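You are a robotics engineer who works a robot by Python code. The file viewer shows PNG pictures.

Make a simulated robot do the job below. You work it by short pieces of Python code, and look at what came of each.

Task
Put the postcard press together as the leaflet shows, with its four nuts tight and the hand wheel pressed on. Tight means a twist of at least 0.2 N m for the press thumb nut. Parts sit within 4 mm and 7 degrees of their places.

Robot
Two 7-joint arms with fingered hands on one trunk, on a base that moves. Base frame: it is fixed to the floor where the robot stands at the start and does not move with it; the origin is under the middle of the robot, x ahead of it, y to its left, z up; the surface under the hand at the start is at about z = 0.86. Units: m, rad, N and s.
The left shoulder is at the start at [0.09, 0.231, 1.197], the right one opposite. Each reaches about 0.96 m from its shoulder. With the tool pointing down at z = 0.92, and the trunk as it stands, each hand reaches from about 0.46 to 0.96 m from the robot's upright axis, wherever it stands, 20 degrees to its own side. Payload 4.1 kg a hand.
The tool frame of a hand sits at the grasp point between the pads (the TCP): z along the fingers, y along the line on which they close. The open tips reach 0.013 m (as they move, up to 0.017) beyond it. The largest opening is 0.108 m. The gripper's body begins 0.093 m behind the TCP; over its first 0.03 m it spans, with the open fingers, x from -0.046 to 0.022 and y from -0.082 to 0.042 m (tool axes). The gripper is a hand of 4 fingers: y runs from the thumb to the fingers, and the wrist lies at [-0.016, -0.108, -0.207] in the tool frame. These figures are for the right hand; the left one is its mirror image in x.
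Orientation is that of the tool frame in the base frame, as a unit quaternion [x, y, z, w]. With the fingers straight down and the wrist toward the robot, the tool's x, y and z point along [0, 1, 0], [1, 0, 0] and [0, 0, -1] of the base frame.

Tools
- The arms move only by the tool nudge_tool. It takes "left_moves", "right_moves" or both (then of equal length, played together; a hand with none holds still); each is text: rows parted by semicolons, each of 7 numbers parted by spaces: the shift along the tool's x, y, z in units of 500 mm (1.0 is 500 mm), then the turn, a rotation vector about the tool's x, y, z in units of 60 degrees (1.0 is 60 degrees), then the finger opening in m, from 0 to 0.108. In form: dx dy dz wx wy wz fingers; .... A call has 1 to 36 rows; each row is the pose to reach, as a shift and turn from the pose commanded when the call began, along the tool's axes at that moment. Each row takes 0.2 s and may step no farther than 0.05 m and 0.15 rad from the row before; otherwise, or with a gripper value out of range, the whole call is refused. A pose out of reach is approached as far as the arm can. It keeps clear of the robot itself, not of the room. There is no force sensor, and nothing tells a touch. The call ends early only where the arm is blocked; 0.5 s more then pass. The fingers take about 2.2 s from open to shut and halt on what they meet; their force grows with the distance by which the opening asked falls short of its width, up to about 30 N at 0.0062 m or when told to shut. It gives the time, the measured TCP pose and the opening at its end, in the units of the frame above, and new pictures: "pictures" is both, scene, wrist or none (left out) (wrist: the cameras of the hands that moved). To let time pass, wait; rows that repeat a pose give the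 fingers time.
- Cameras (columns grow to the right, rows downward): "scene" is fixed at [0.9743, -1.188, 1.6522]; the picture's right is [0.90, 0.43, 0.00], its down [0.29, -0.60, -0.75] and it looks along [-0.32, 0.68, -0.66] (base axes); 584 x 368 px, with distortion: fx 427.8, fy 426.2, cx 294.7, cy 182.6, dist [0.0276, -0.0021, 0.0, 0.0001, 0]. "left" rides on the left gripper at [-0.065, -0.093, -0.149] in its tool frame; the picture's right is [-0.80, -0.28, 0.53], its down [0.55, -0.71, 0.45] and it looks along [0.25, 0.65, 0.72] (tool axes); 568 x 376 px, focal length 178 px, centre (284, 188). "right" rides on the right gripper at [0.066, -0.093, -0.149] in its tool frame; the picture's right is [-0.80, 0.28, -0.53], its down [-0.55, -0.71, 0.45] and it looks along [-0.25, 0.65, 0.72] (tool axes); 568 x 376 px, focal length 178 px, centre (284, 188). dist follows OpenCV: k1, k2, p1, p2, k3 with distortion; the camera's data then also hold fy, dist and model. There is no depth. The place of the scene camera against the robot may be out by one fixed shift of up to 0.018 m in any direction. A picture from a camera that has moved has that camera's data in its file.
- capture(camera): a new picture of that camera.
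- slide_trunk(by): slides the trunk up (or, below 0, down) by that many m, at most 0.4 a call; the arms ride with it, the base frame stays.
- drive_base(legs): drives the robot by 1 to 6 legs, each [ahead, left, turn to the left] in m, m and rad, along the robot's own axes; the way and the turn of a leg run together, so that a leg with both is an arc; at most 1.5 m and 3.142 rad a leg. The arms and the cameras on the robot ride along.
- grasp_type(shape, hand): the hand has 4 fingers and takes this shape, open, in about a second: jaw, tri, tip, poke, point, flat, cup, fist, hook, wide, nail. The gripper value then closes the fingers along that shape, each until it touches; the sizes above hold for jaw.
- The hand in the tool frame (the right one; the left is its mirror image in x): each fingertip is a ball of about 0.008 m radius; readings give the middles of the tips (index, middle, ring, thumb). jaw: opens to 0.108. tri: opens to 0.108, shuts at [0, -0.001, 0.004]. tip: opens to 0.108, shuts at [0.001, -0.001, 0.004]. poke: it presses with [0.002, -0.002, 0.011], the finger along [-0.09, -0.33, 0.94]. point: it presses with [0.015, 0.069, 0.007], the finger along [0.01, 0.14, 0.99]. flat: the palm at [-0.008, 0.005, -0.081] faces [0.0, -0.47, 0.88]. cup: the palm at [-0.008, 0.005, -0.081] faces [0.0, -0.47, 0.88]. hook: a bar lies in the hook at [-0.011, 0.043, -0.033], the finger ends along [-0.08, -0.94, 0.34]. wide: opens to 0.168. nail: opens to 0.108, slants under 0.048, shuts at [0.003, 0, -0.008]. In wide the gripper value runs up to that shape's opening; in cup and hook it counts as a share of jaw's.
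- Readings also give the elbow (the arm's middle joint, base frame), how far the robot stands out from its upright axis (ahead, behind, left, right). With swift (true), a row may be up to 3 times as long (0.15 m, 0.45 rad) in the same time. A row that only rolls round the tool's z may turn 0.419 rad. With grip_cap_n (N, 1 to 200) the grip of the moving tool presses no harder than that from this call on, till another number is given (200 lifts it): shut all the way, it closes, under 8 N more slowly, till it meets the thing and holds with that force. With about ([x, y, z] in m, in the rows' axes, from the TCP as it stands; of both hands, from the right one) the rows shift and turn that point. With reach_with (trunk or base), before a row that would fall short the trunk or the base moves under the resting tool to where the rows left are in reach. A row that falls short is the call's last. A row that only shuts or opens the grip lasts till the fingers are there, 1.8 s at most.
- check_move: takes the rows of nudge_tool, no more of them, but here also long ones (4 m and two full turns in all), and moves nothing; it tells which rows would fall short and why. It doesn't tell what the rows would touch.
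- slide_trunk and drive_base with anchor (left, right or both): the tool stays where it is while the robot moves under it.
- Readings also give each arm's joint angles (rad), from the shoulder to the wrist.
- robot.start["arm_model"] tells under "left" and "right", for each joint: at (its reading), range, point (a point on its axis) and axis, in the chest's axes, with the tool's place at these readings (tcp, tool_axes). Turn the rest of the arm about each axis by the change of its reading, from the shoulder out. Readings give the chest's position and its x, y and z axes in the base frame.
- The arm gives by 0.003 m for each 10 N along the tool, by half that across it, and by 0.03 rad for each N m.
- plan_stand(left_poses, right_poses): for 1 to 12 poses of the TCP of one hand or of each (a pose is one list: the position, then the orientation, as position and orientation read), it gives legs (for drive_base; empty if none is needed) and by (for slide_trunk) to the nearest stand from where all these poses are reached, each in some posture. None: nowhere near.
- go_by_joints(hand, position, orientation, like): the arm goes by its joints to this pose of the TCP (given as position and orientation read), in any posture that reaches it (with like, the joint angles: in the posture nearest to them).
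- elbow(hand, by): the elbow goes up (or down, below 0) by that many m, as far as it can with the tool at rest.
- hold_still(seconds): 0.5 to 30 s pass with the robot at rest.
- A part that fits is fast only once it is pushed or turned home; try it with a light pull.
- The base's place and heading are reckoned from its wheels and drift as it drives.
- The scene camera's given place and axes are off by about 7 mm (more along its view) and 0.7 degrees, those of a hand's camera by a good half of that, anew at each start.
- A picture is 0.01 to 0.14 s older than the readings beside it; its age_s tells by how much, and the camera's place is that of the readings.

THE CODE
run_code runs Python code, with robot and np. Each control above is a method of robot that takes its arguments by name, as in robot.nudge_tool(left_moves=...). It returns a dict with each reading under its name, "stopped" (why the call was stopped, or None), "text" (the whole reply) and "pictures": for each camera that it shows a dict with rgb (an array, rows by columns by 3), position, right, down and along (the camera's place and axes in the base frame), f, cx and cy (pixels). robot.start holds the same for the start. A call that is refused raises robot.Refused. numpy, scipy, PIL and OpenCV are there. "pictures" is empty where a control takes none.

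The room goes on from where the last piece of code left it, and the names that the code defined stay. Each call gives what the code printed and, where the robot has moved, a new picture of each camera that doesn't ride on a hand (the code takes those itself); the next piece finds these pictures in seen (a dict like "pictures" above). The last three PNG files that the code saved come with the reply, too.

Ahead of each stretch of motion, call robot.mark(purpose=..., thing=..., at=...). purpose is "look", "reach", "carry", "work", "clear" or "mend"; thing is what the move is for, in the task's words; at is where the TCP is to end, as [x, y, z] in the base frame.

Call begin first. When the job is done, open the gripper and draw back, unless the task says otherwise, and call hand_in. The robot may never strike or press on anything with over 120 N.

Request:
begin()

```text
The code runs in /workdir/runs/start0.
clock: 0.0
left_position: [0.6413, -0.1289, 1.1719]
left_orientation: [0.707, 0.708, -0.001, -0.001]
left_width: 0.1076
left_shape: jaw
left_fingertips: [[-0.0093, 0.0612, 0.004], [0.0103, 0.0618, 0.0034], [0.0276, 0.0625, -0.0009], [0.0069, -0.0607, 0.0019]]
left_joint angles: [1.937, 0.44, -1.232, 1.222, -1.829, 1.529, -1.95]
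left_elbow: [0.4422, 0.2101, 1.3417]
right_position: [0.3789, -0.5585, 1.1823]
right_orientation: [0.707, 0.708, 0.0, -0.001]
right_width: 0.1077
right_shape: jaw
right_fingertips: [[0.009, 0.0614, 0.0039], [-0.0095, 0.0624, 0.0042], [-0.0277, 0.0612, 0.0006], [-0.0072, -0.0611, 0.0028]]
right_joint angles: [-0.297, 1.421, 1.122, 2.183, 1.66, -1.747, 0.435]
right_elbow: [0.036, -0.6208, 1.1435]
trunk travel left (down, up): [-0.675, 0.265]
robot x, y, heading: [-0.0014, -0.0016, -0.0]
stands out: [0.723, 0.289, 0.303, 0.691]
chest position: [0.0041, -0.0034, 1.1686]
chest axes: [[1.0, 0.0, -0.0031], [0.0, 1.0, 0.0026], [0.0031, -0.0026, 1.0]]
at 0 s; pictures: scene
```

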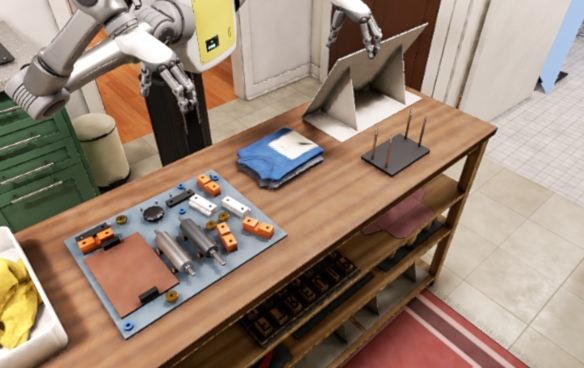

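```python
from PIL import Image
import cv2, json
print(robot.start.keys())
pics={}
for c in ['scene','left','right']:
    r=robot.capture(camera=c)
    p=r['pictures'][c]
    pics[c]=p
    print(c,{k:v for k,v in p.items() if k!='rgb'})
    im=Image.fromarray(p['rgb']); im=im.resize((im.width*3,im.height*3),Image.LANCZOS); im.save(f'{c}0.png')
print(robot.start['arm_model'])
print(r['text'])
```

```text
dict_keys(['stopped', 'text', 'clock', 'left_position', 'left_orientation', 'left_width', 'left_shape', 'left_fingertips', 'left_joint angles', 'left_elbow', 'right_position', 'right_orientation', 'right_width', 'right_shape', 'right_fingertips', 'right_joint angles', 'right_elbow', 'trunk travel left (down, up)', 'robot x, y, heading', 'stands out', 'chest position', 'chest axes', 'pictures', 'arm_model'])
scene {'position': array([ 0.9743, -1.188 ,  1.6522]), 'right': array([0.9023, 0.431 , 0.    ]), 'down': array([ 0.2852, -0.5971, -0.7497]), 'along': array([-0.3232,  0.6765, -0.6617]), 'f': 427.8, 'cx': 294.7, 'cy': 182.6, 'fy': 426.2, 'dist': array([ 0.0276, -0.0021,  0.    ,  0.0001,  0.    ]), 'model': 'radial', 'age_s': 0.071}
left {'position': array([ 0.5485, -0.1941,  1.3224]), 'right': array([-0.2823, -0.7984, -0.532 ]), 'down': array([-0.7063,  0.5482, -0.4479]), 'along': array([ 0.6493,  0.2492, -0.7186]), 'f': 177.9, 'cx': 284.0, 'cy': 188.0, 'age_s': 0.039}
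right {'position': array([ 0.2867, -0.4944,  1.3296]), 'right': array([ 0.2823, -0.7995,  0.5301]), 'down': array([-0.708 , -0.5466, -0.4473]), 'along': array([ 0.6474, -0.249 , -0.7203]), 'f': 177.9, 'cx': 284.0, 'cy': 188.0, 'age_s': 0.05}
{'left': {'at': [1.93749, 0.4393, -1.23255, 1.22156, -1.82963, 1.52926, -1.94901], 'range': [[-1.15192, 2.96706], [-0.40143, 2.56563], [-2.56563, 2.56563], [0.03491, 2.51327], [-2.86234, 2.86234], [-2.00713, 2.00713], [-3.00197, 3.00197]], 'point': [[0.0663, 0.1687, 0.0001], [0.0866, 0.2336, 0.0282], [0.1926, 0.2369, 0.0722], [0.4402, 0.2131, 0.177], [0.5012, 0.1267, 0.2082], [0.5246, -0.1058, 0.2152], [0.5579, -0.1059, 0.1714]], 'axis': [[0.0009, -0.9561, -0.2931], [-0.3614, -0.2736, 0.8914], [-0.9233, -0.0286, -0.3831], [0.3842, -0.0609, -0.9213], [-0.3189, 0.9277, -0.1943], [0.7393, 0.3717, 0.5616], [-0.6059, 0.0032, 0.7955]], 'slides': [False, False, False, False, False, False, False], 'tcp': [0.6338, -0.1228, 0.0088], 'tool_axes': [[-0.0001, 1.0, -0.0041], [1.0, 0.0002, 0.0051], [0.0051, -0.0041, -1.0]]}, 'right': {'at': [-0.29601, 1.42, 1.12172, 2.18376, 1.65928, -1.74707, 0.43476], 'range': [[-1.15192, 2.96706], [-0.40143, 2.56563], [-2.56563, 2.56563], [0.03491, 2.51327], [-2.86234, 2.86234], [-2.00713, 2.00713], [-3.00197, 3.00197]], 'point': [[0.0663, -0.1627, 0.0009], [0.06, -0.236, 0.002], [0.0454, -0.3489, -0.0129], [0.032, -0.6182, -0.0245], [0.1043, -0.6028, 0.0573], [0.2618, -0.5681, 0.2265], [0.2951, -0.5682, 0.1827]], 'axis': [[-0.0009, -0.9546, 0.298], [-0.9574, 0.0869, 0.2754], [-0.1267, -0.9834, -0.1301], [-0.7498, 0.0091, 0.6616], [0.6041, 0.4175, 0.6788], [0.3353, -0.9059, 0.2588], [0.6058, -0.0031, -0.7956]], 'slides': [False, False, False, False, False, False, False], 'tcp': [0.371, -0.5527, 0.02], 'tool_axes':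 [[-0.0002, 1.0, -0.004], [1.0, 0.0002, 0.005], [0.005, -0.0039, -1.0]]}}
taken
at 0 s; pictures: scene0.png, left0.png, right0.png
```

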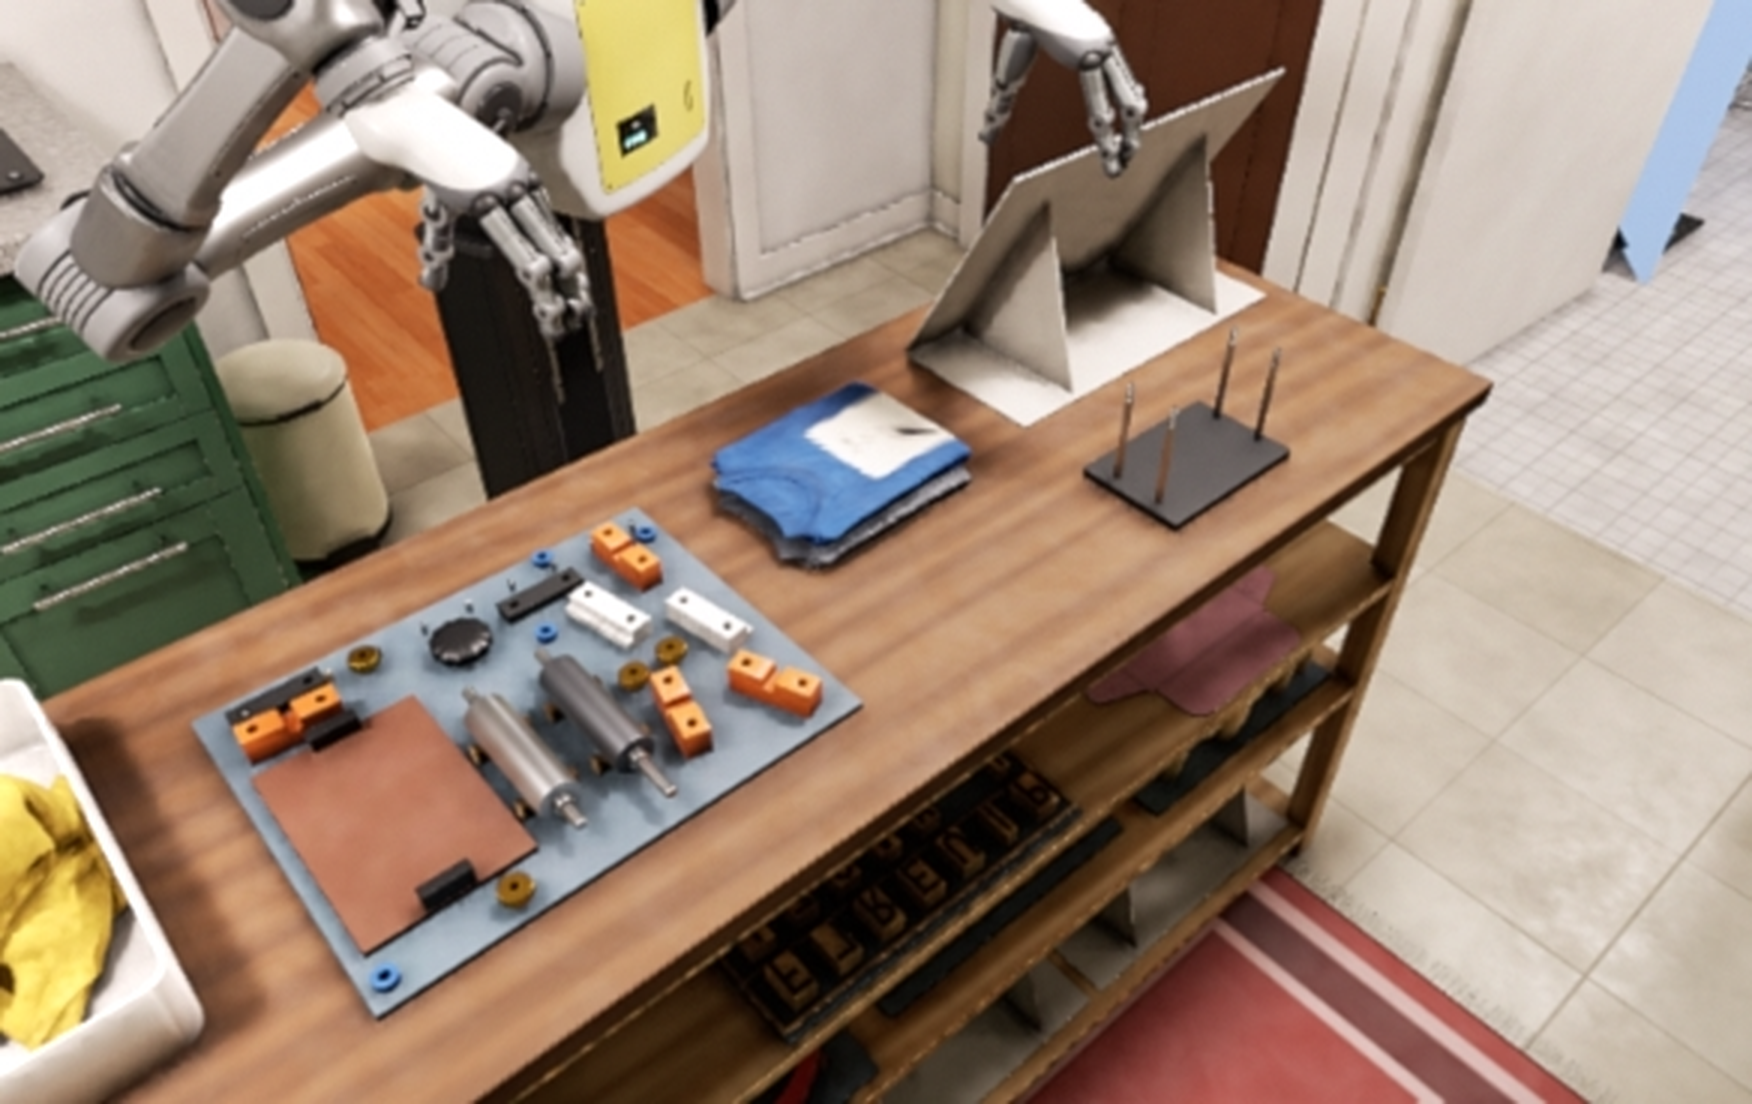

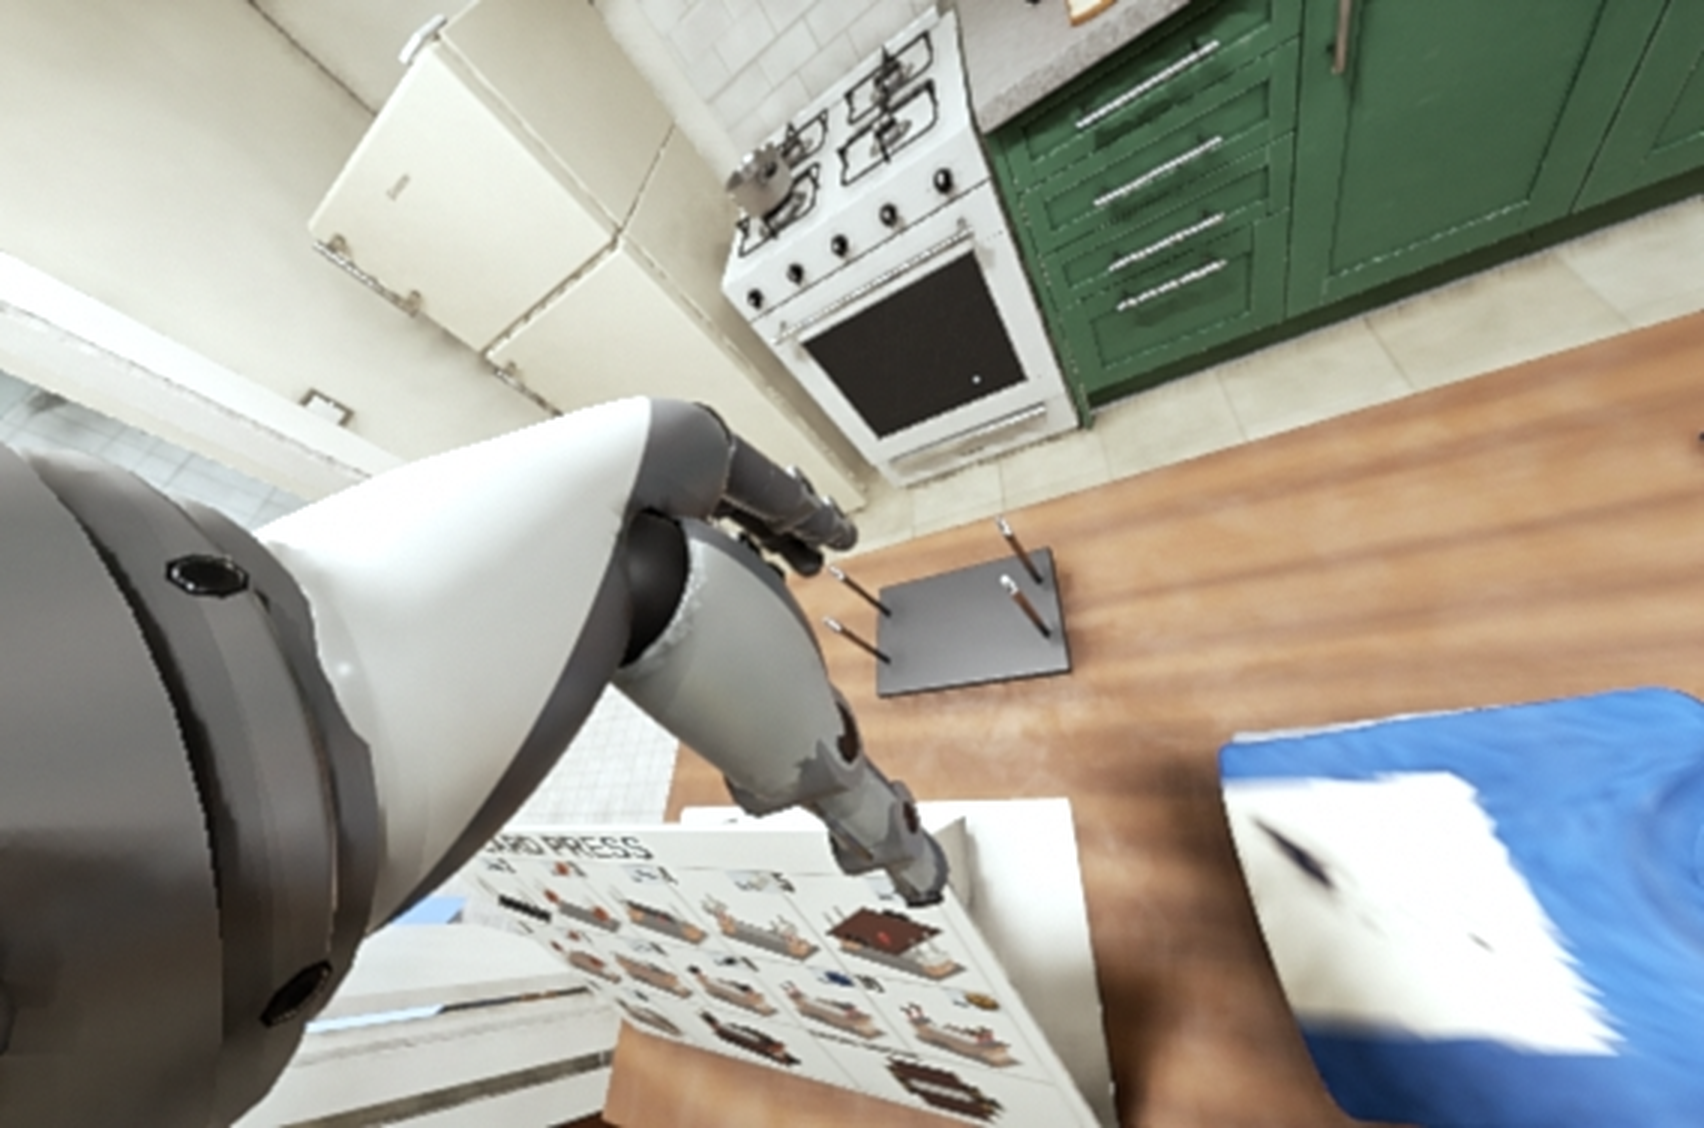

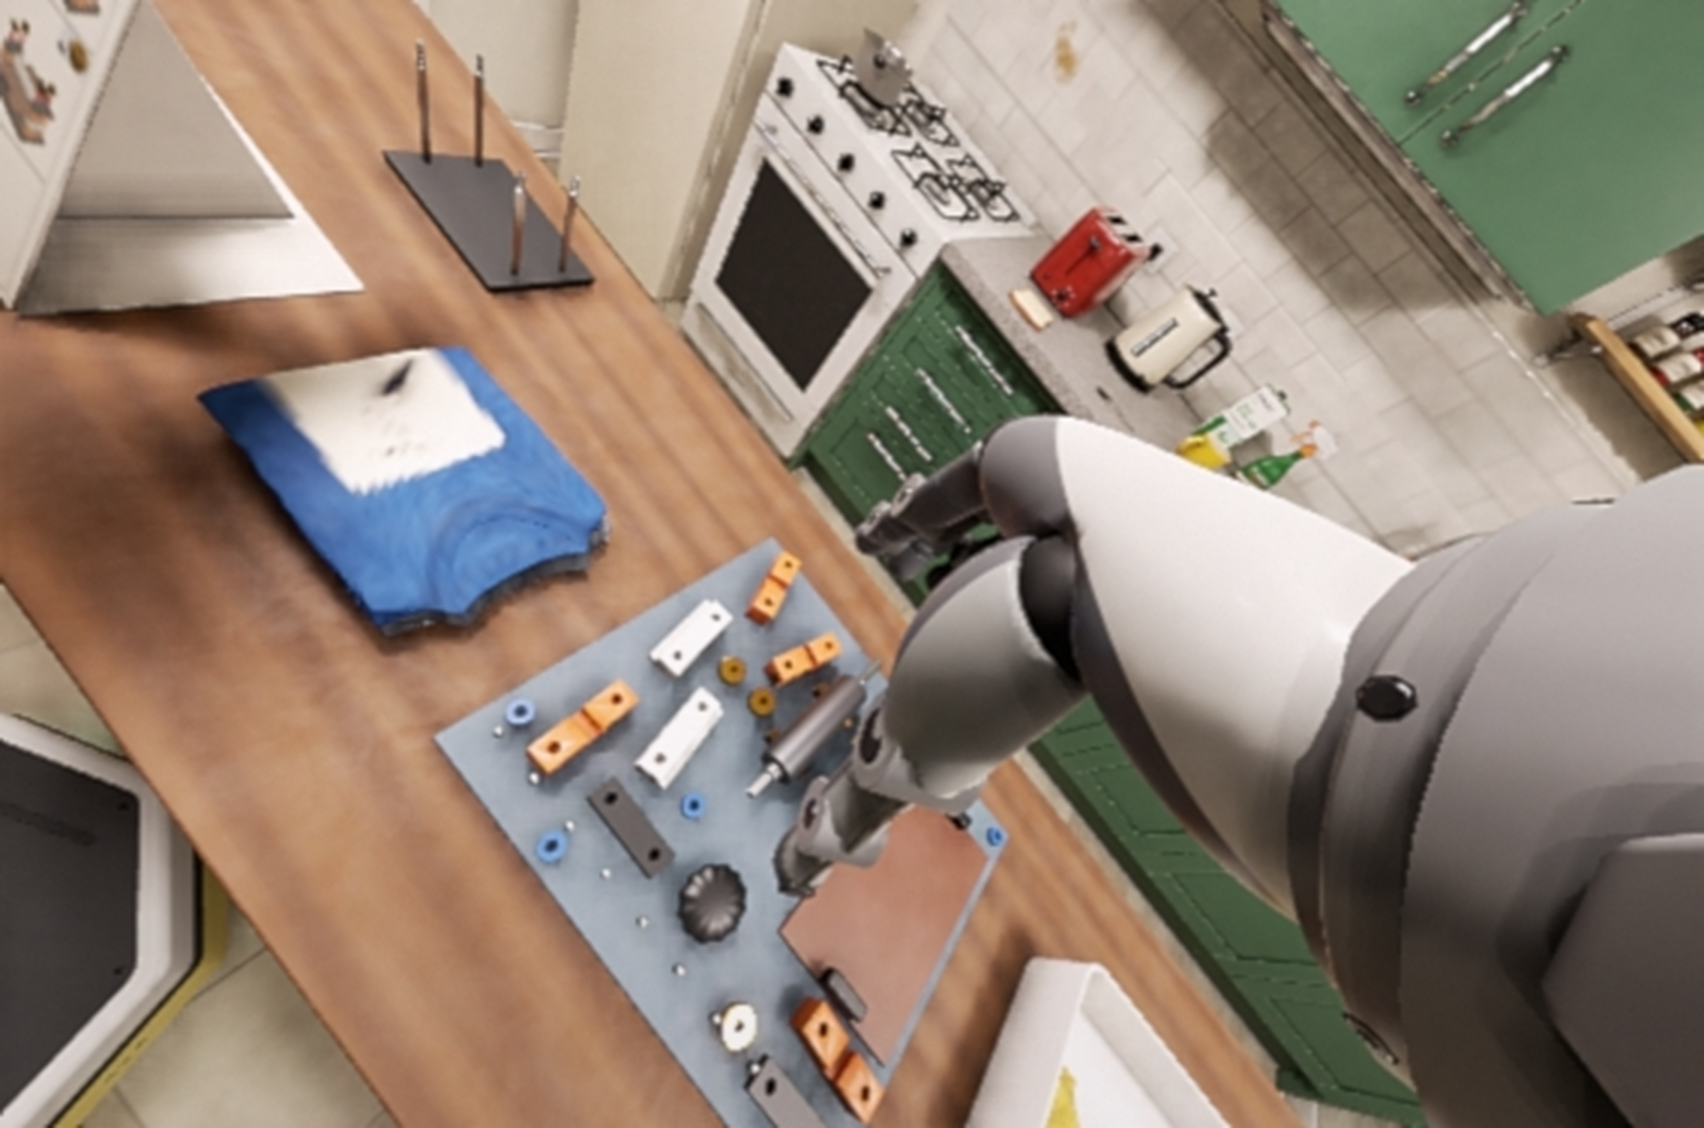

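```python
from scipy.spatial.transform import Rotation as Rot, Slerp
np.set_printoptions(precision=4,suppress=True,linewidth=150)
def ray(p,u,v):
    fx=p['f']; fy=p.get('fy',fx)
    x=(u-p['cx'])/fx; y=(v-p['cy'])/fy
    if 'dist' in p:
        K=np.array([[fx,0,p['cx']],[0,fy,p['cy']],[0,0,1.]])
        x,y=cv2.undistortPoints(np.array([[[u,v]]],float),K,np.array(p['dist']))[0,0]
    d=np.array(p['right'])*x+np.array(p['down'])*y+np.array(p['along'])
    return np.array(p['position']),d/np.linalg.norm(d)
def onz(p,u,v,z):
    o,d=ray(p,u,v); return o+d*(z-o[2])/d[2]
def proj(p,X):
    X=np.atleast_2d(np.array(X,float))-p['position']
    z=X@p['along']; x=X@p['right']/z; y=X@p['down']/z
    if 'dist' in p:
        k=p['dist']; r2=x*x+y*y; s=1+k[0]*r2+k[1]*r2*r2+k[4]*r2**3
        x,y=x*s+2*k[2]*x*y+k[3]*(r2+2*x*x), y*s+k[2]*(r2+2*y*y)+2*k[3]*x*y
    return np.stack([p['cx']+p['f']*x,p['cy']+p.get('fy',p['f'])*y],1).squeeze()
def tri(obs):
    A=np.zeros((3,3));b=np.zeros(3)
    rs=[ray(*o) for o in obs]
    for o,d in rs:
        M=np.eye(3)-np.outer(d,d);A+=M;b+=M@o
    X=np.linalg.solve(A,b)
    return X,[float(np.linalg.norm(np.cross(X-o,d))) for o,d in rs]
S0,L0,R0=pics['scene'],pics['left'],pics['right']
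s3=lambda u,v:((u+.5)/3-.5,(v+.5)/3-.5)
for name,uv in dict(standFL=(910,352),standBR=(1025,424),standBL=(1265,293),base1=(1085,472),base2=(1175,525),base3=(1290,452),base4=(1200,402),tray1=(637,507),tray2=(862,706),tray3=(380,1018),tray4=(192,720),tabcorner=(1492,383),tabfront=(50,695),tabfront2=(910,315),tabback=(480,1100)).items():
    print(name,onz(S0,*s3(*uv),0.86))
print('standtop',tri([(S0,*s3(1017,180)),(L0,*s3(950,835))]))
print('tray1',tri([(S0,*s3(637,507)),(R0,*s3(436,738))]))
print('tray2',tri([(S0,*s3(862,706)),(R0,*s3(775,538))]))
print('stud',tri([(S0,*s3(1129,385)),(R0,*s3(520,175)),(L0,*s3(1007,578))]))
print('stud',tri([(S0,*s3(1174,410)),(R0,*s3(576,178)),(L0,*s3(1002,520))]))
print('stud',tri([(S0,*s3(1232,331)),(R0,*s3(420,42)),(L0,*s3(828,621))]))
print('stud',tri([(S0,*s3(1277,349)),(R0,*s3(480,57)),(L0,*s3(833,567))]))
print('standcorner',tri([(S0,*s3(1025,424)),(R0,*s3(364,290)),(L0,*s3(1068,799))]))
```

```text
standFL [ 0.4675 -0.0619  0.86  ]
standBR [ 0.6341 -0.1359  0.86  ]
standBL [0.7981 0.2389 0.86  ]
base1 [ 0.7175 -0.1868  0.86  ]
base2 [ 0.8214 -0.2282  0.86  ]
base3 [ 0.8946 -0.0658  0.86  ]
base4 [ 0.7886 -0.0179  0.86  ]
tray1 [ 0.3443 -0.4262  0.86  ]
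tray2 [ 0.6544 -0.5623  0.86  ]
tray3 [ 0.4897 -0.9416  0.86  ]
tray4 [ 0.1744 -0.8068  0.86  ]
tabcorner [1.064 0.152 0.86 ]
tabfront [ 0.0493 -0.836   0.86  ]
tabfront2 [0.4341 0.0106 0.86  ]
tabback [ 0.5841 -0.9574  0.86  ]
standtop (array([ 0.5976, -0.1177,  1.1163]), [0.001658925130004465, 0.0016589251300042917])
tray1 (array([ 0.3536, -0.4278,  0.868 ]), [0.006427965236167029, 0.006427965236166919])
tray2 (array([ 0.6613, -0.5618,  0.8693]), [0.0076506500877617945, 0.007650650087761785])
stud (array([ 0.755 , -0.1863,  0.9823]), [0.009523139343060576, 0.003538548691919408, 0.0065367171621673196])
stud (array([ 0.8031, -0.207 ,  0.9821]), [0.009280906129773114, 0.004857919889810857, 0.005659353715150769])
stud (array([ 0.8157, -0.0449,  0.9822]), [0.012276114270731385, 0.007438280334062038, 0.008013146373115926])
stud (array([ 0.863 , -0.0652,  0.9829]), [0.009549374509188196, 0.005151776472351199, 0.0069562547537655155])
standcorner (array([ 0.6393, -0.1313,  0.8641]), [0.008066128185545616, 0.005515773772058615, 0.005287610925352013])
at 0 s; pictures: none, as the robot has not moved
```

```python
A_=np.array([0.916,-0.402,0]);A_/=np.linalg.norm(A_);B_=np.array([-A_[1],A_[0],0]);Z_=np.array([0,0,1.])
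def T(a,b,z): return a*A_+b*B_+z*Z_
def toT(X): X=np.array(X); return np.array([X@A_,X@B_,X@Z_]).T
RD=np.array([[0,1,0],[1,0,0],[0,0,-1.]]).T
last=robot.start
cmd={h:[np.array(last[h+'_position']),RD.copy()] for h in('left','right')}
grip={'left':0.108,'right':0.108}
def meas(h,r=None):
    r=r or last
    return np.array(r[h+'_position']),Rot.from_quat(r[h+'_orientation']).as_matrix()
def rv(R): return Rot.from_matrix(R).as_rotvec()
def Rv(v): return Rot.from_rotvec(v).as_matrix()
def Rz(deg): return Rv(np.radians(deg)*Z_)
def path(h,wps,step=0.04,astep=0.12,ease=True,smooth=True,start=None,n=None):
    """wps: list of (p,R,g). returns list of (p,R,g) evenly timed with ease in/out, corners rounded"""
    p0,R0_=start if start else cmd[h]; P=[(np.array(p0),R0_,grip[h])]
    for w in wps:
        P.append((np.array(w[0],float),w[1] if len(w)>1 and w[1] is not None else P[-1][1],w[2] if len(w)>2 and w[2] is not None else P[-1][2]))
    L=[max(np.linalg.norm(b[0]-a[0])/step,np.linalg.norm(rv(a[1].T@b[1]))/astep,1e-6) for a,b in zip(P,P[1:])]
    C=np.r_[0,np.cumsum(L)]; tot=C[-1]
    def at(s):
        i=min(max(np.searchsorted(C,s,'right')-1,0),len(L)-1); f=min(max((s-C[i])/L[i],0),1); a,b=P[i],P[i+1]
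        return a[0]+f*(b[0]-a[0]),a[1]@Rv(f*rv(a[1].T@b[1])),a[2]+f*(b[2]-a[2])
    if n is None: n=int(np.ceil(tot+(1.6 if ease and tot>1.5 else 0)-1e-6)); n=max(n,1)
    w=np.ones(n)
    if ease and n>=4: w[0]=0.5;w[-1]=0.3;w[-2]=0.7
    ss=np.cumsum(w)/w.sum()*tot
    return [at(s) for s in ss]
def rows(h,poses):
    p0,R0_=cmd[h]; out=[]
    for p,R,g in poses:
        d=R0_.T@(p-p0)/0.5; w=rv(R0_.T@R)/np.radians(60)
        out.append(' '.join(f'{x:.5f}' for x in [*d,*w])+f' {g:.4f}')
    return '; '.join(out)
def show(r,h):
    p,R=meas(h,r)
    print(h,'t',r['clock'],'p',p,'T',toT(p),'err mm',(p-cmd[h][0])*1000,'rot',rv(R@cmd[h][1].T).round(3),'w',r[h+'_width'],'elbow T',toT(r[h+'_elbow']).round(3),'q',r[h+'_joint angles'],'STOP:' if r['stopped'] else '',r['stopped'] or '')
log=[]
def play(h,poses,pictures='wrist',**kw):
    global last
    for i in range(0,len(poses),36):
        ch=poses[i:i+36]
        k=dict(kw); 
        if pictures and i+36>=len(poses): k['pictures']=pictures
        r=robot.nudge_tool(**{h+'_moves':rows(h,ch)},**k); last=r
        cmd[h]=[ch[-1][0].copy(),ch[-1][1].copy()]; grip[h]=ch[-1][2]
        if r['stopped']: print(r['text']); break
    show(r,h); log.append(r)
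    return r
def chk(h,poses):
    r=robot.check_move(**{h+'_moves':rows(h,poses[:36])}); print(r['text']); return r
def save(p,name,s=3,box=None):
    im=Image.fromarray(p['rgb'] if isinstance(p,dict) else p)
    if box: im=im.crop(box)
    im.resize((int(im.width*s),int(im.height*s)),Image.LANCZOS).save(name+'.png')
CAM={'left':dict(p=np.array([-0.065,-0.093,-0.149]),right=np.array([-0.8,-0.28,0.53]),down=np.array([0.55,-0.71,0.45]),along=np.array([0.25,0.65,0.72])),
     'right':dict(p=np.array([0.066,-0.093,-0.149]),right=np.array([-0.8,0.28,-0.53]),down=np.array([-0.55,-0.71,0.45]),along=np.array([-0.25,0.65,0.72]))}
for h in CAM:
    p,R=meas(h); c=pics[h]
    CAM[h]=dict(p=R.T@(c['position']-p),right=R.T@c['right'],down=R.T@c['down'],along=R.T@c['along']); print(CAM[h])
def vcam(h,p,R):
    c=CAM[h]; return dict(position=p+R@c['p'],right=R@c['right'],down=R@c['down'],along=R@c['along'],f=177.9,cx=284.,cy=188.)
# leaflet corners
LB=[T(0.456,0.131,0.865),T(0.456,0.545,0.865),T(0.595,0.545,1.116),T(0.595,0.131,1.116)]
print(proj(L0,LB)*3)
nrm=np.cross(LB[3]-LB[0],LB[1]-LB[0]);nrm/=np.linalg.norm(nrm); nrm*=np.sign(nrm[2]); print(nrm)
cen=np.mean(LB,0)
for yaw,pitch,d,db in [(-10,35,0.21,0),(0,40,0.21,0),(-5,45,0.21,0.03),(10,40,.21,0),(10,30,.21,0.03)]:
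    R=Rz(yaw)@Rv([0,-np.radians(pitch),0])@RD
    c=cen+nrm*d+db*B_; p=c-R@CAM['left']['p']
    tips=[p+R@np.array(t) for t in last['left_fingertips']]
    print(yaw,pitch,p,proj(vcam('left',p,R),LB).round().tolist(),[round((t-cen)@nrm,3) for t in tips])
```

```text
{'p': array([-0.0651, -0.0933, -0.1502]), 'right': array([-0.798 , -0.2819,  0.5328]), 'down': array([ 0.5492, -0.7043,  0.4499]), 'along': array([0.2483, 0.6517, 0.7168])}
{'p': array([ 0.0644, -0.0923, -0.1471]), 'right': array([-0.7991,  0.2804, -0.5316]), 'down': array([-0.5462, -0.7081,  0.4475]), 'along': array([-0.2509,  0.6481,  0.719 ])}
[[1128.791  1134.5448]
 [ 655.7325 1003.2749]
 [ 435.0668  815.6846]
 [ 949.0212  829.5961]]
[-0.8011  0.3516  0.4845]
-10 35 [0.6202 0.208  1.0227] [[1423.0, 296.0], [291.0, 349.0], [224.0, 168.0], [604.0, -156.0]] [np.float64(0.021), np.float64(0.025), np.float64(0.032), np.float64(0.077)]
0 40 [0.6169 0.2372 1.0371] [[-6641.0, -805.0], [315.0, 342.0], [260.0, 161.0], [911.0, -383.0]] [np.float64(0.046), np.float64(0.053), np.float64(0.063), np.float64(0.091)]
-5 45 [0.6381 0.2494 1.052 ] [[-2362.0, -90.0], [333.0, 388.0], [267.0, 173.0], [849.0, -285.0]] [np.float64(0.045), np.float64(0.051), np.float64(0.059), np.float64(0.081)]
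10 40 [0.603  0.2654 1.0371] [[-902.0, -23.0], [335.0, 318.0], [285.0, 141.0], [4195.0, -3202.0]] [np.float64(0.07), np.float64(0.079), np.float64(0.091), np.float64(0.109)]
10 30 [0.6031 0.2908 1.0088] [[-1670.0, -36.0], [334.0, 282.0], [276.0, 104.0], [-2288.0, 2526.0]] [np.float64(0.056), np.float64(0.066), np.float64(0.077), np.float64(0.113)]
at 0 s; pictures: none, as the robot has not moved
```

```python
from scipy.optimize import minimize, differential_evolution
maskL=np.zeros((376,568),np.uint8)
poly=np.array([(0,440),(260,520),(450,440),(645,392),(720,405),(860,520),(860,560),(830,600),(870,760),(950,850),(950,910),(900,910),(830,860),(740,815),(610,690),(520,830),(380,940),(300,1060),(220,1128),(0,1128)])/3
cv2.fillPoly(maskL,[poly.astype(np.int32)],1)
from scipy.ndimage import distance_transform_edt, map_coordinates
sdL=distance_transform_edt(1-maskL)-distance_transform_edt(maskL)
def leafpt(u,v): return LB[3]+ (LB[2]-LB[3])*(1-u)+(LB[0]-LB[3])*v   # u 0 left..1 right, v 0 top..1 bottom
def score(x,u0,u1,verbose=False):
    p=x[:3];R=Rv(x[3:])@RD;c=vcam('left',p,R)
    G=np.array([leafpt(u,v) for u in np.linspace(u0,u1,7) for v in np.linspace(0.1,0.97,5)])
    if ((G-c['position'])@c['along']).min()<0.03: return 1e3
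    uv=proj(c,G); e1=(proj(c,G+0.001*B_)-uv); up=(LB[3]-LB[0]);up/=np.linalg.norm(up); e2=proj(c,G+0.001*up)-uv
    sv=np.linalg.svd(np.stack([e1,e2],2),compute_uv=False)[:,1]
    out=np.maximum(0,np.maximum(np.maximum(5-uv[:,0],uv[:,0]-563),np.maximum(5-uv[:,1],uv[:,1]-371)))
    occ=np.maximum(0,4-map_coordinates(sdL,[np.clip(uv[:,1],0,375),np.clip(uv[:,0],0,567)],order=1))
    pts=np.array([p+R@np.array(t) for t in list(last['left_fingertips'])+[[0,0.07,-0.06],[0.016,-0.108,-0.207]]])
    cl=((pts-cen)@nrm).min()
    if verbose: print('res',sv.min(),sv.mean(),'out',out.max(),'occ',occ.max(),'cl',cl,'zmin',pts[:,2].min(),'wrist',pts[-1])
    return -(sv.min()*.6+sv.mean()*.4)+0.01*(out.sum()+occ.sum())+30*max(0,0.045-cl)+30*max(0,0.95-pts[:,2].min())+0.08*np.linalg.norm(x[3:])**2
sol={}
for rng in [(0.03,0.97),(0.45,0.97),(0.03,0.55)]:
    res=differential_evolution(score,[(0.3,0.7),(-0.1,0.45),(0.95,1.25),(-1,1),(-1.3,.5),(-1.2,1.2)],args=rng,seed=1,maxiter=120,popsize=12,polish=False,tol=1e-3)
    print(rng,res.x,res.fun); score(res.x,*rng,True); sol[rng]=res.x
```

```text
(0.03, 0.97) [ 0.6696  0.2966  1.1232  0.0224 -0.3026 -0.7921] -0.5849018847273629
res 0.6432293434988028 0.644115143209075 out 0.10071101784546954 occ 0.0 cl 0.044996197299972965 zmin 1.1065310789941956 wrist [0.5521 0.4031 1.2953]
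(0.45, 0.97) [ 0.5528  0.2073  0.9762 -0.4703 -0.3667 -0.0162] -0.7104534564032056
res 0.6801228168828568 0.8271354126412066 out 0.0 occ 0.0 cl 0.04527602777726381 zmin 0.9504086022825675 wrist [0.3828 0.3064 1.1027]
(0.03, 0.55) [ 0.6226  0.3572  0.9799 -0.4742 -0.3849  0.0153] -0.7104506073083319
res 0.6755354521924242 0.8374681491418036 out 0.0 occ 0.0 cl 0.045068486406446895 zmin 0.9535643990996389 wrist [0.448  0.4519 1.1037]
at 0 s; pictures: none, as the robot has not moved
```

```python
x=sol[(0.03,0.97)]
Rl=Rv(x[3:])@RD; pl=x[:3]-0.005*A_
P=path('left',[(T(0.48,0.36,1.18),Rv(x[3:]*0.65)@RD),(pl,Rl)])
print(len(P)); r=chk('left',P)
```

```text
14
left hand would fall short: row 11, 12, 13, 14 (row 11: joint 7 at its end (1 is at the shoulder); short by 0.025 m and 0.035 rad; another posture of the arm reaches the last pose; with reach_with the robot looks for a place from which the rows are in reach)
left fingertips at the last pose, as now bent (base frame): [[0.699, 0.25, 1.135], [0.713, 0.263, 1.138], [0.724, 0.276, 1.144], [0.629, 0.348, 1.108]]
at 0 s; pictures: scene
```

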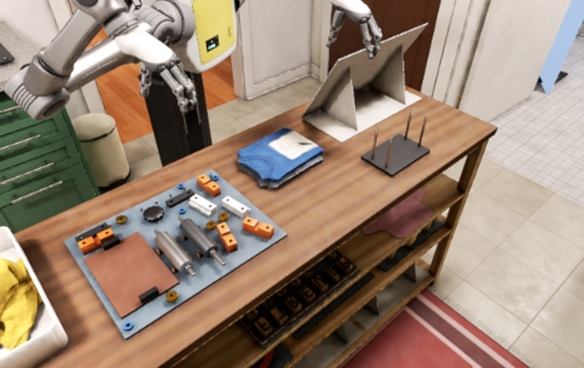

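```python
AM=robot.start['arm_model']
def chest(r=None):
    r=r or last
    return np.array(r['chest position']),np.array(r['chest axes']).T
def fk(h,q,ch=None,full=False):
    m=AM[h]; R=np.eye(3);t=np.zeros(3);pts=[];axs=[]
    for i in range(7):
        a=np.array(m['axis'][i]);a=a/np.linalg.norm(a);pt=np.array(m['point'][i])
        pts.append(R@pt+t);axs.append(R@a)
        th=q[i]-m['at'][i];K=np.array([[0,-a[2],a[1]],[a[2],0,-a[0]],[-a[1],a[0],0]]);Ri=np.eye(3)+np.sin(th)*K+(1-np.cos(th))*K@K
        t=t+R@(pt-Ri@pt);R=R@Ri
    p=R@np.array(m['tcp'])+t;Rt=R@np.array(m['tool_axes']).T
    cp,cR=ch or chest()
    if full: return cR@p+cp,cR@Rt,np.array(pts)@cR.T+cp,np.array(axs)@cR.T
    return cR@p+cp,cR@Rt
def ik(h,p,R,q0,ch=None,it=60,center=0.02):
    q=np.array(q0,float);lim=np.array(AM[h]['range']);mid=lim.mean(1);half=(lim[:,1]-lim[:,0])/2
    for k in range(it):
        pp,RR,pts,axs=fk(h,q,ch,True)
        e=np.r_[p-pp,0.3*rv(R@RR.T)]
        J=np.vstack([np.cross(axs,pp-pts).T,0.3*axs.T])
        Ji=J.T@np.linalg.inv(J@J.T+1e-4*np.eye(6))
        dq=Ji@e
        if k<it-5: dq+=(np.eye(7)-Ji@J)@(-center*10*((q-mid)/half)**3)
        dq*=min(1,0.3/ (np.abs(dq).max()+1e-9))
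        q=np.clip(q+dq,lim[:,0]+0.02,lim[:,1]-0.02)
    pp,RR=fk(h,q,ch)
    return q,np.linalg.norm(p-pp)+0.3*np.linalg.norm(rv(R@RR.T))
def margin(h,q):
    lim=np.array(AM[h]['range']);return np.minimum(q-lim[:,0],lim[:,1]-q)
def iks(h,p,R,ch=None,n=25,seed=0,pr=True):
    rs=np.random.RandomState(seed);lim=np.array(AM[h]['range']);out=[]
    for i in range(n):
        q,e=ik(h,p,R,lim[:,0]+rs.rand(7)*(lim[:,1]-lim[:,0]),ch,it=80)
        if e<0.003 and all(np.abs(q-o).max()>0.6 for o in out): out.append(q)
    if pr:
        for q in out: print(q.round(2),'margin',margin(h,q).min().round(2),'elbow',toT(fk(h,q,ch,True)[2][3]).round(2))
    return out
for h in('left','right'):
    print(fk(h,last[h+'_joint angles'],full=True))
print('look pose');_=iks('left',pl,Rl)
print('start pose');_=iks('left',*cmd['left'])
print('start pose r');_=iks('right',*cmd['right'])
x=sol[(0.45,0.97)];print('alt');_=iks('left',x[:3],Rv(x[3:])@RD)
```

```text
(array([ 0.6379, -0.1261,  1.1752]), array([[ 0.0008,  1.    ,  0.0013],
       [ 1.    , -0.0007, -0.0019],
       [-0.0019,  0.0013, -1.    ]]), array([[ 0.0704,  0.1653,  1.1689],
       [ 0.0908,  0.2301,  1.1971],
       [ 0.1969,  0.2334,  1.2408],
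       [ 0.4449,  0.2096,  1.3447],
       [ 0.506 ,  0.1231,  1.3755],
       [ 0.5295, -0.1094,  1.382 ],
       [ 0.5626, -0.1094,  1.3381]]), array([[-0.    , -0.9553, -0.2956],
       [-0.3582, -0.276 ,  0.8919],
       [-0.9245, -0.0284, -0.38  ],
       [ 0.3811, -0.059 , -0.9227],
       [-0.3197,  0.928 , -0.1914],
       [ 0.7414,  0.3707,  0.5593],
       [-0.6029,  0.002 ,  0.7978]]))
(array([ 0.3752, -0.5562,  1.1861]), array([[ 0.    ,  1.    ,  0.0009],
       [ 1.    , -0.0001, -0.0011],
       [-0.0012,  0.0009, -1.    ]]), array([[ 0.0704, -0.1661,  1.1689],
       [ 0.0641, -0.2394,  1.1698],
       [ 0.0494, -0.3523,  1.1548],
       [ 0.036 , -0.6216,  1.1428],
       [ 0.1086, -0.6064,  1.2244],
       [ 0.2668, -0.5721,  1.393 ],
       [ 0.2999, -0.5721,  1.3491]]), array([[ 0.    , -0.9553,  0.2955],
       [-0.9563,  0.0865,  0.2795],
       [-0.1272, -0.9832, -0.1312],
       [-0.7472,  0.0081,  0.6645],
       [ 0.6069,  0.4157,  0.6774],
       [ 0.3363, -0.9066,  0.255 ],
       [ 0.6026, -0.001 , -0.7981]]))
look pose
[ 1.55  1.51 -1.52  1.63 -0.93  0.62  2.5 ] margin 0.5 elbow [0.01 0.62 1.29]
[2.22 0.08 2.37 1.98 1.96 1.62 0.78] margin 0.2 elbow [0.33 0.26 1.39]
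[ 0.94  1.34 -0.53  1.98  1.52 -1.    0.03] margin 0.53 elbow [0.02 0.63 1.18]
[ 2.02 -0.03  1.93  1.62 -0.97 -1.84 -1.86] margin 0.17 elbow [0.36 0.26 1.31]
[-0.97  2.37  1.02  1.82  2.21 -0.4  -0.33] margin 0.18 elbow [0.01 0.56 1.37]
start pose
[ 2.1   0.46 -1.55  1.2  -1.57  1.32 -1.93] margin 0.69 elbow [0.3  0.35 1.4 ]
[ 1.97  0.47 -1.39  1.63  1.35 -1.48  1.6 ] margin 0.53 elbow [0.32 0.38 1.36]
start pose r
[-0.41  1.45  1.16  2.17  1.67 -1.67  0.42] margin 0.34 elbow [ 0.27 -0.56  1.16]
[ 2.24  0.51  1.74  1.83 -1.64 -1.61 -1.85] margin 0.39 elbow [ 0.45 -0.09  1.45]
[2.37 0.5  1.78 2.24 1.43 1.47 0.93] margin 0.28 elbow [ 0.42 -0.09  1.48]
alt
[ 0.47  1.28 -0.41  2.29 -2.43  0.88 -1.82] margin 0.22 elbow [-0.05  0.62  1.09]
[ 0.4   1.24 -0.72  2.47  0.2  -0.93  1.65] margin 0.05 elbow [-0.06  0.61  1.05]
[ 2.04 -0.25  2.37  2.32 -0.55 -1.75 -1.57] margin 0.15 elbow [0.36 0.18 1.27]
at 0 s; pictures: none, as the robot has not moved
```

```python
tipsL=np.array(robot.start['left_fingertips'])
def score2(x,u0,u1,verbose=False):
    p=x[:3];R=Rv(x[3:])@RD;c=vcam('left',p,R)
    G=np.array([leafpt(u,v) for u in np.linspace(u0,u1,4) for v in np.linspace(0.12,0.95,5)])
    if ((G-c['position'])@c['along']).min()<0.03: return 1e3
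    uv=proj(c,G); e1=(proj(c,G+0.001*B_)-uv); up=(LB[3]-LB[0]);up/=np.linalg.norm(up); e2=proj(c,G+0.001*up)-uv
    sv=np.linalg.svd(np.stack([e1,e2],2),compute_uv=False); sv=sv[:,1]**.7*sv[:,0]**.3
    out=np.maximum(0,np.maximum(np.maximum(5-uv[:,0],uv[:,0]-563),np.maximum(5-uv[:,1],uv[:,1]-371)))
    occ=np.maximum(0,4-map_coordinates(sdL,[np.clip(uv[:,1],0,375),np.clip(uv[:,0],0,567)],order=1))
    loc=np.array(list(tipsL)+[[0,0.07,-0.06],[0.016,-0.108,-0.207],[-0.065,-0.093,-0.149]]);rad=np.array([.01,.01,.01,.01,.03,.06,.03])
    pts=loc@R.T+p
    cl=((pts-cen)@nrm-rad).min(); zm=(pts[:,2]-rad).min()
    if verbose: print('res',sv.min(),sv.mean(),'out',out.max(),'occ',occ.max(),'cl',cl,'zmin',zm,'wrist',toT(pts[-2]),'cam',toT(pts[-1]))
    return -(sv.min()*.5+sv.mean()*.5)+0.01*(out.sum()+occ.sum())+30*max(0,0.03-cl)+30*max(0,0.91-zm)+0.05*np.linalg.norm(x[3:])**2
sol2=[]
for bz,seed in [((-0.4,1.2),1),((-1.6,1.2),2),((-0.4,1.2),3)]:
    res=differential_evolution(score2,[(0.3,0.8),(0.0,0.5),(0.92,1.25),(-1.3,1.3),(-1.3,.8),bz],args=(0.38,0.62),seed=seed,maxiter=200,popsize=12,polish=False,tol=1e-3)
    x=res.x;print(x,res.fun); score2(x,0.38,0.62,True); sol2.append(x)
    for db in(-0.16,0.16): print(' db',db);iks('left',x[:3]+db*B_,Rv(x[3:])@RD,n=12)
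```

```text
[ 0.5961  0.251   0.9806 -0.2613 -0.5426  0.2929] -1.132797306630085
res 0.9643731580636774 1.346070142231024 out 0.0 occ 0.0 cl 0.030031265963467196 zmin 0.9385127258730597 wrist [0.2539 0.3991 1.096 ] cam [0.3408 0.3504 1.0809]
 db -0.16
[ 1.91  0.71 -1.93  2.44 -2.6   1.72 -0.41] margin 0.07 elbow [0.27 0.47 1.34]
[ 0.27  0.02 -0.63  2.4  -0.61 -1.64  0.84] margin 0.11 elbow [0.09 0.28 0.81]
 db 0.16
[ 0.45  1.4  -0.39  1.98 -2.6   0.81 -1.76] margin 0.26 elbow [-0.07  0.63  1.12]
[ 0.3   1.24 -0.49  2.11  0.15 -0.89  1.59] margin 0.4 elbow [-0.08  0.61  1.05]
[ 0.24  0.76 -0.08  2.13  0.26 -1.12  0.97] margin 0.39 elbow [-0.03  0.53  0.91]
[ 0.42  0.17  0.35  2.12  0.19 -1.39  0.28] margin 0.39 elbow [0.12 0.38 0.84]
[ 0.596   0.2512  0.9808 -0.2612 -0.5431  0.2929] -1.1321371019541142
res 0.964150852397973 1.345024531528327 out 0.0 occ 0.0 cl 0.0303434118232202 zmin 0.9386958576587647 wrist [0.2537 0.3991 1.0961] cam [0.3406 0.3505 1.0811]
 db -0.16
[ 1.91  0.71 -1.93  2.44 -2.6   1.72 -0.41] margin 0.07 elbow [0.27 0.47 1.34]
[ 0.27  0.02 -0.63  2.4  -0.61 -1.64  0.84] margin 0.11 elbow [0.09 0.28 0.81]
 db 0.16
[ 0.44  1.4  -0.39  1.98 -2.6   0.81 -1.76] margin 0.26 elbow [-0.07  0.63  1.12]
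[ 0.3   1.24 -0.49  2.11  0.15 -0.89  1.59] margin 0.4 elbow [-0.08  0.61  1.05]
[ 0.24  0.76 -0.08  2.13  0.26 -1.12  0.97] margin 0.39 elbow [-0.03  0.53  0.91]
[ 0.42  0.17  0.35  2.12  0.19 -1.39  0.28] margin 0.39 elbow [0.12 0.38 0.84]
[ 0.5961  0.2508  0.9806 -0.26   -0.5433  0.2935] -1.1331108995374373
res 0.9642663526605154 1.3468490152904575 out 0.0 occ 0.0 cl 0.030031380918077853 zmin 0.9385347621095603 wrist [0.2541 0.3985 1.096 ] cam [0.341  0.35   1.0808]
 db -0.16
[ 1.92  0.71 -1.94  2.44 -2.6   1.72 -0.41] margin 0.08 elbow [0.27 0.47 1.34]
[ 0.27  0.02 -0.63  2.4  -0.61 -1.64  0.84] margin 0.11 elbow [0.09 0.28 0.81]
 db 0.16
[ 0.45  1.4  -0.39  1.98 -2.6   0.82 -1.76] margin 0.26 elbow [-0.07  0.63  1.12]
[ 0.3   1.24 -0.49  2.11  0.15 -0.9   1.59] margin 0.4 elbow [-0.08  0.61  1.05]
[ 0.24  0.76 -0.08  2.13  0.26 -1.12  0.97] margin 0.39 elbow [-0.03  0.53  0.91]
[ 0.42  0.18  0.34  2.12  0.19 -1.39  0.29] margin 0.39 elbow [0.12 0.38 0.84]
at 0 s; pictures: none, as the robot has not moved
```

```python
x=sol2[0]; Rl=Rv(x[3:])@RD; pl=x[:3]+0.006*nrm
print(toT(pl))
def clear_leaf(poses,h='left'):
    loc=np.array(list(tipsL)+[[0,0.07,-0.06],[0.016,-0.108,-0.207],[-0.065,-0.093,-0.149]]);rad=np.array([.01,.01,.01,.01,.03,.06,.03])
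    if h=='right': loc=loc*[-1,1,1]
    G=np.array([leafpt(u,v) for u in np.linspace(0,1,42) for v in np.linspace(0,1,30)])
    return [round(float((np.linalg.norm((loc@R.T+p)[:,None]-G[None],axis=2).min(1)-rad).min()),3) for p,R,g in poses]
P=path('left',[(T(0.50,0.24,1.19),Rv(x[3:]*0.4)@RD),(T(0.455,0.34,1.08),Rv(x[3:]*0.85)@RD),(pl-0.12*B_,Rl)])
print(len(P),clear_leaf(P)); r=chk('left',P)
P2=path('left',[(pl+0.15*B_,Rl)],start=(P[-1][0],Rl)); r=chk('left',P+P2)
```

```text
[0.4397 0.4694 0.9835]
13 [0.052, 0.069, 0.061, 0.066, 0.079, 0.071, 0.064, 0.064, 0.064, 0.057, 0.047, 0.039, 0.036]
every row is in reach
left fingertips at the last pose, as now bent (base frame): [[0.595, 0.156, 1.013], [0.592, 0.174, 1.007], [0.587, 0.192, 1.005], [0.491, 0.13, 0.952]]
every row is in reach
left fingertips at the last pose, as now bent (base frame): [[0.704, 0.404, 1.013], [0.701, 0.422, 1.007], [0.695, 0.439, 1.005], [0.6, 0.377, 0.952]]
at 0 s; pictures: scene
```

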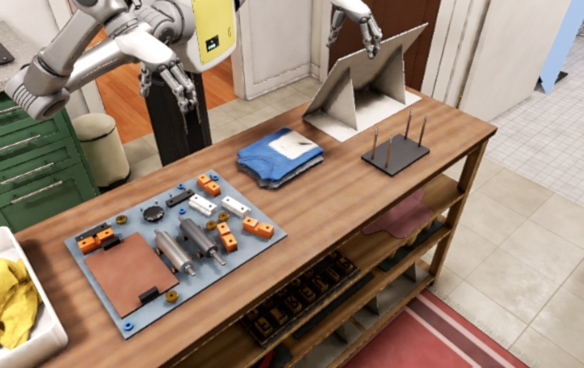

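```python
robot.mark(purpose='look',thing='leaflet',at=[float(v) for v in P[-1][0]])
r=play('left',P)
LF=[r['pictures']['left']]
def rect(p,O,U,V,w,h,s):
    """plane patch: origin O, unit axes U (picture right), V (picture down), size w,h in m, s px/m"""
    uu,vv=np.meshgrid(np.arange(int(w*s))/s,np.arange(int(h*s))/s)
    X=O+uu[...,None]*U+vv[...,None]*V
    uv=proj(p,X.reshape(-1,3)).reshape(uu.shape+(2,)).astype(np.float32)
    return cv2.remap(p['rgb'],uv[...,0],uv[...,1],cv2.INTER_CUBIC)
dn=(LB[0]-LB[3]);dn/=np.linalg.norm(dn)
save(LF[0],'lf0')
Image.fromarray(rect(LF[0],LB[2]+0.02*B_-0.02*dn,-B_,dn,0.46,0.33,4000)).save('lf0r.png')
```

```text
left t 3.9 p [0.5414 0.145  0.9841] T [0.4375 0.3503 0.9841] err mm [-1.6838  1.7869  0.6196] rot [-0.002  0.004  0.   ] w 0.1081 elbow T [0.176 0.584 1.225] q [1.452, 1.031, -1.443, 2.508, -2.77, 1.749, -0.927]
at 4 s; pictures: scene, lf0.png, lf0r.png
```

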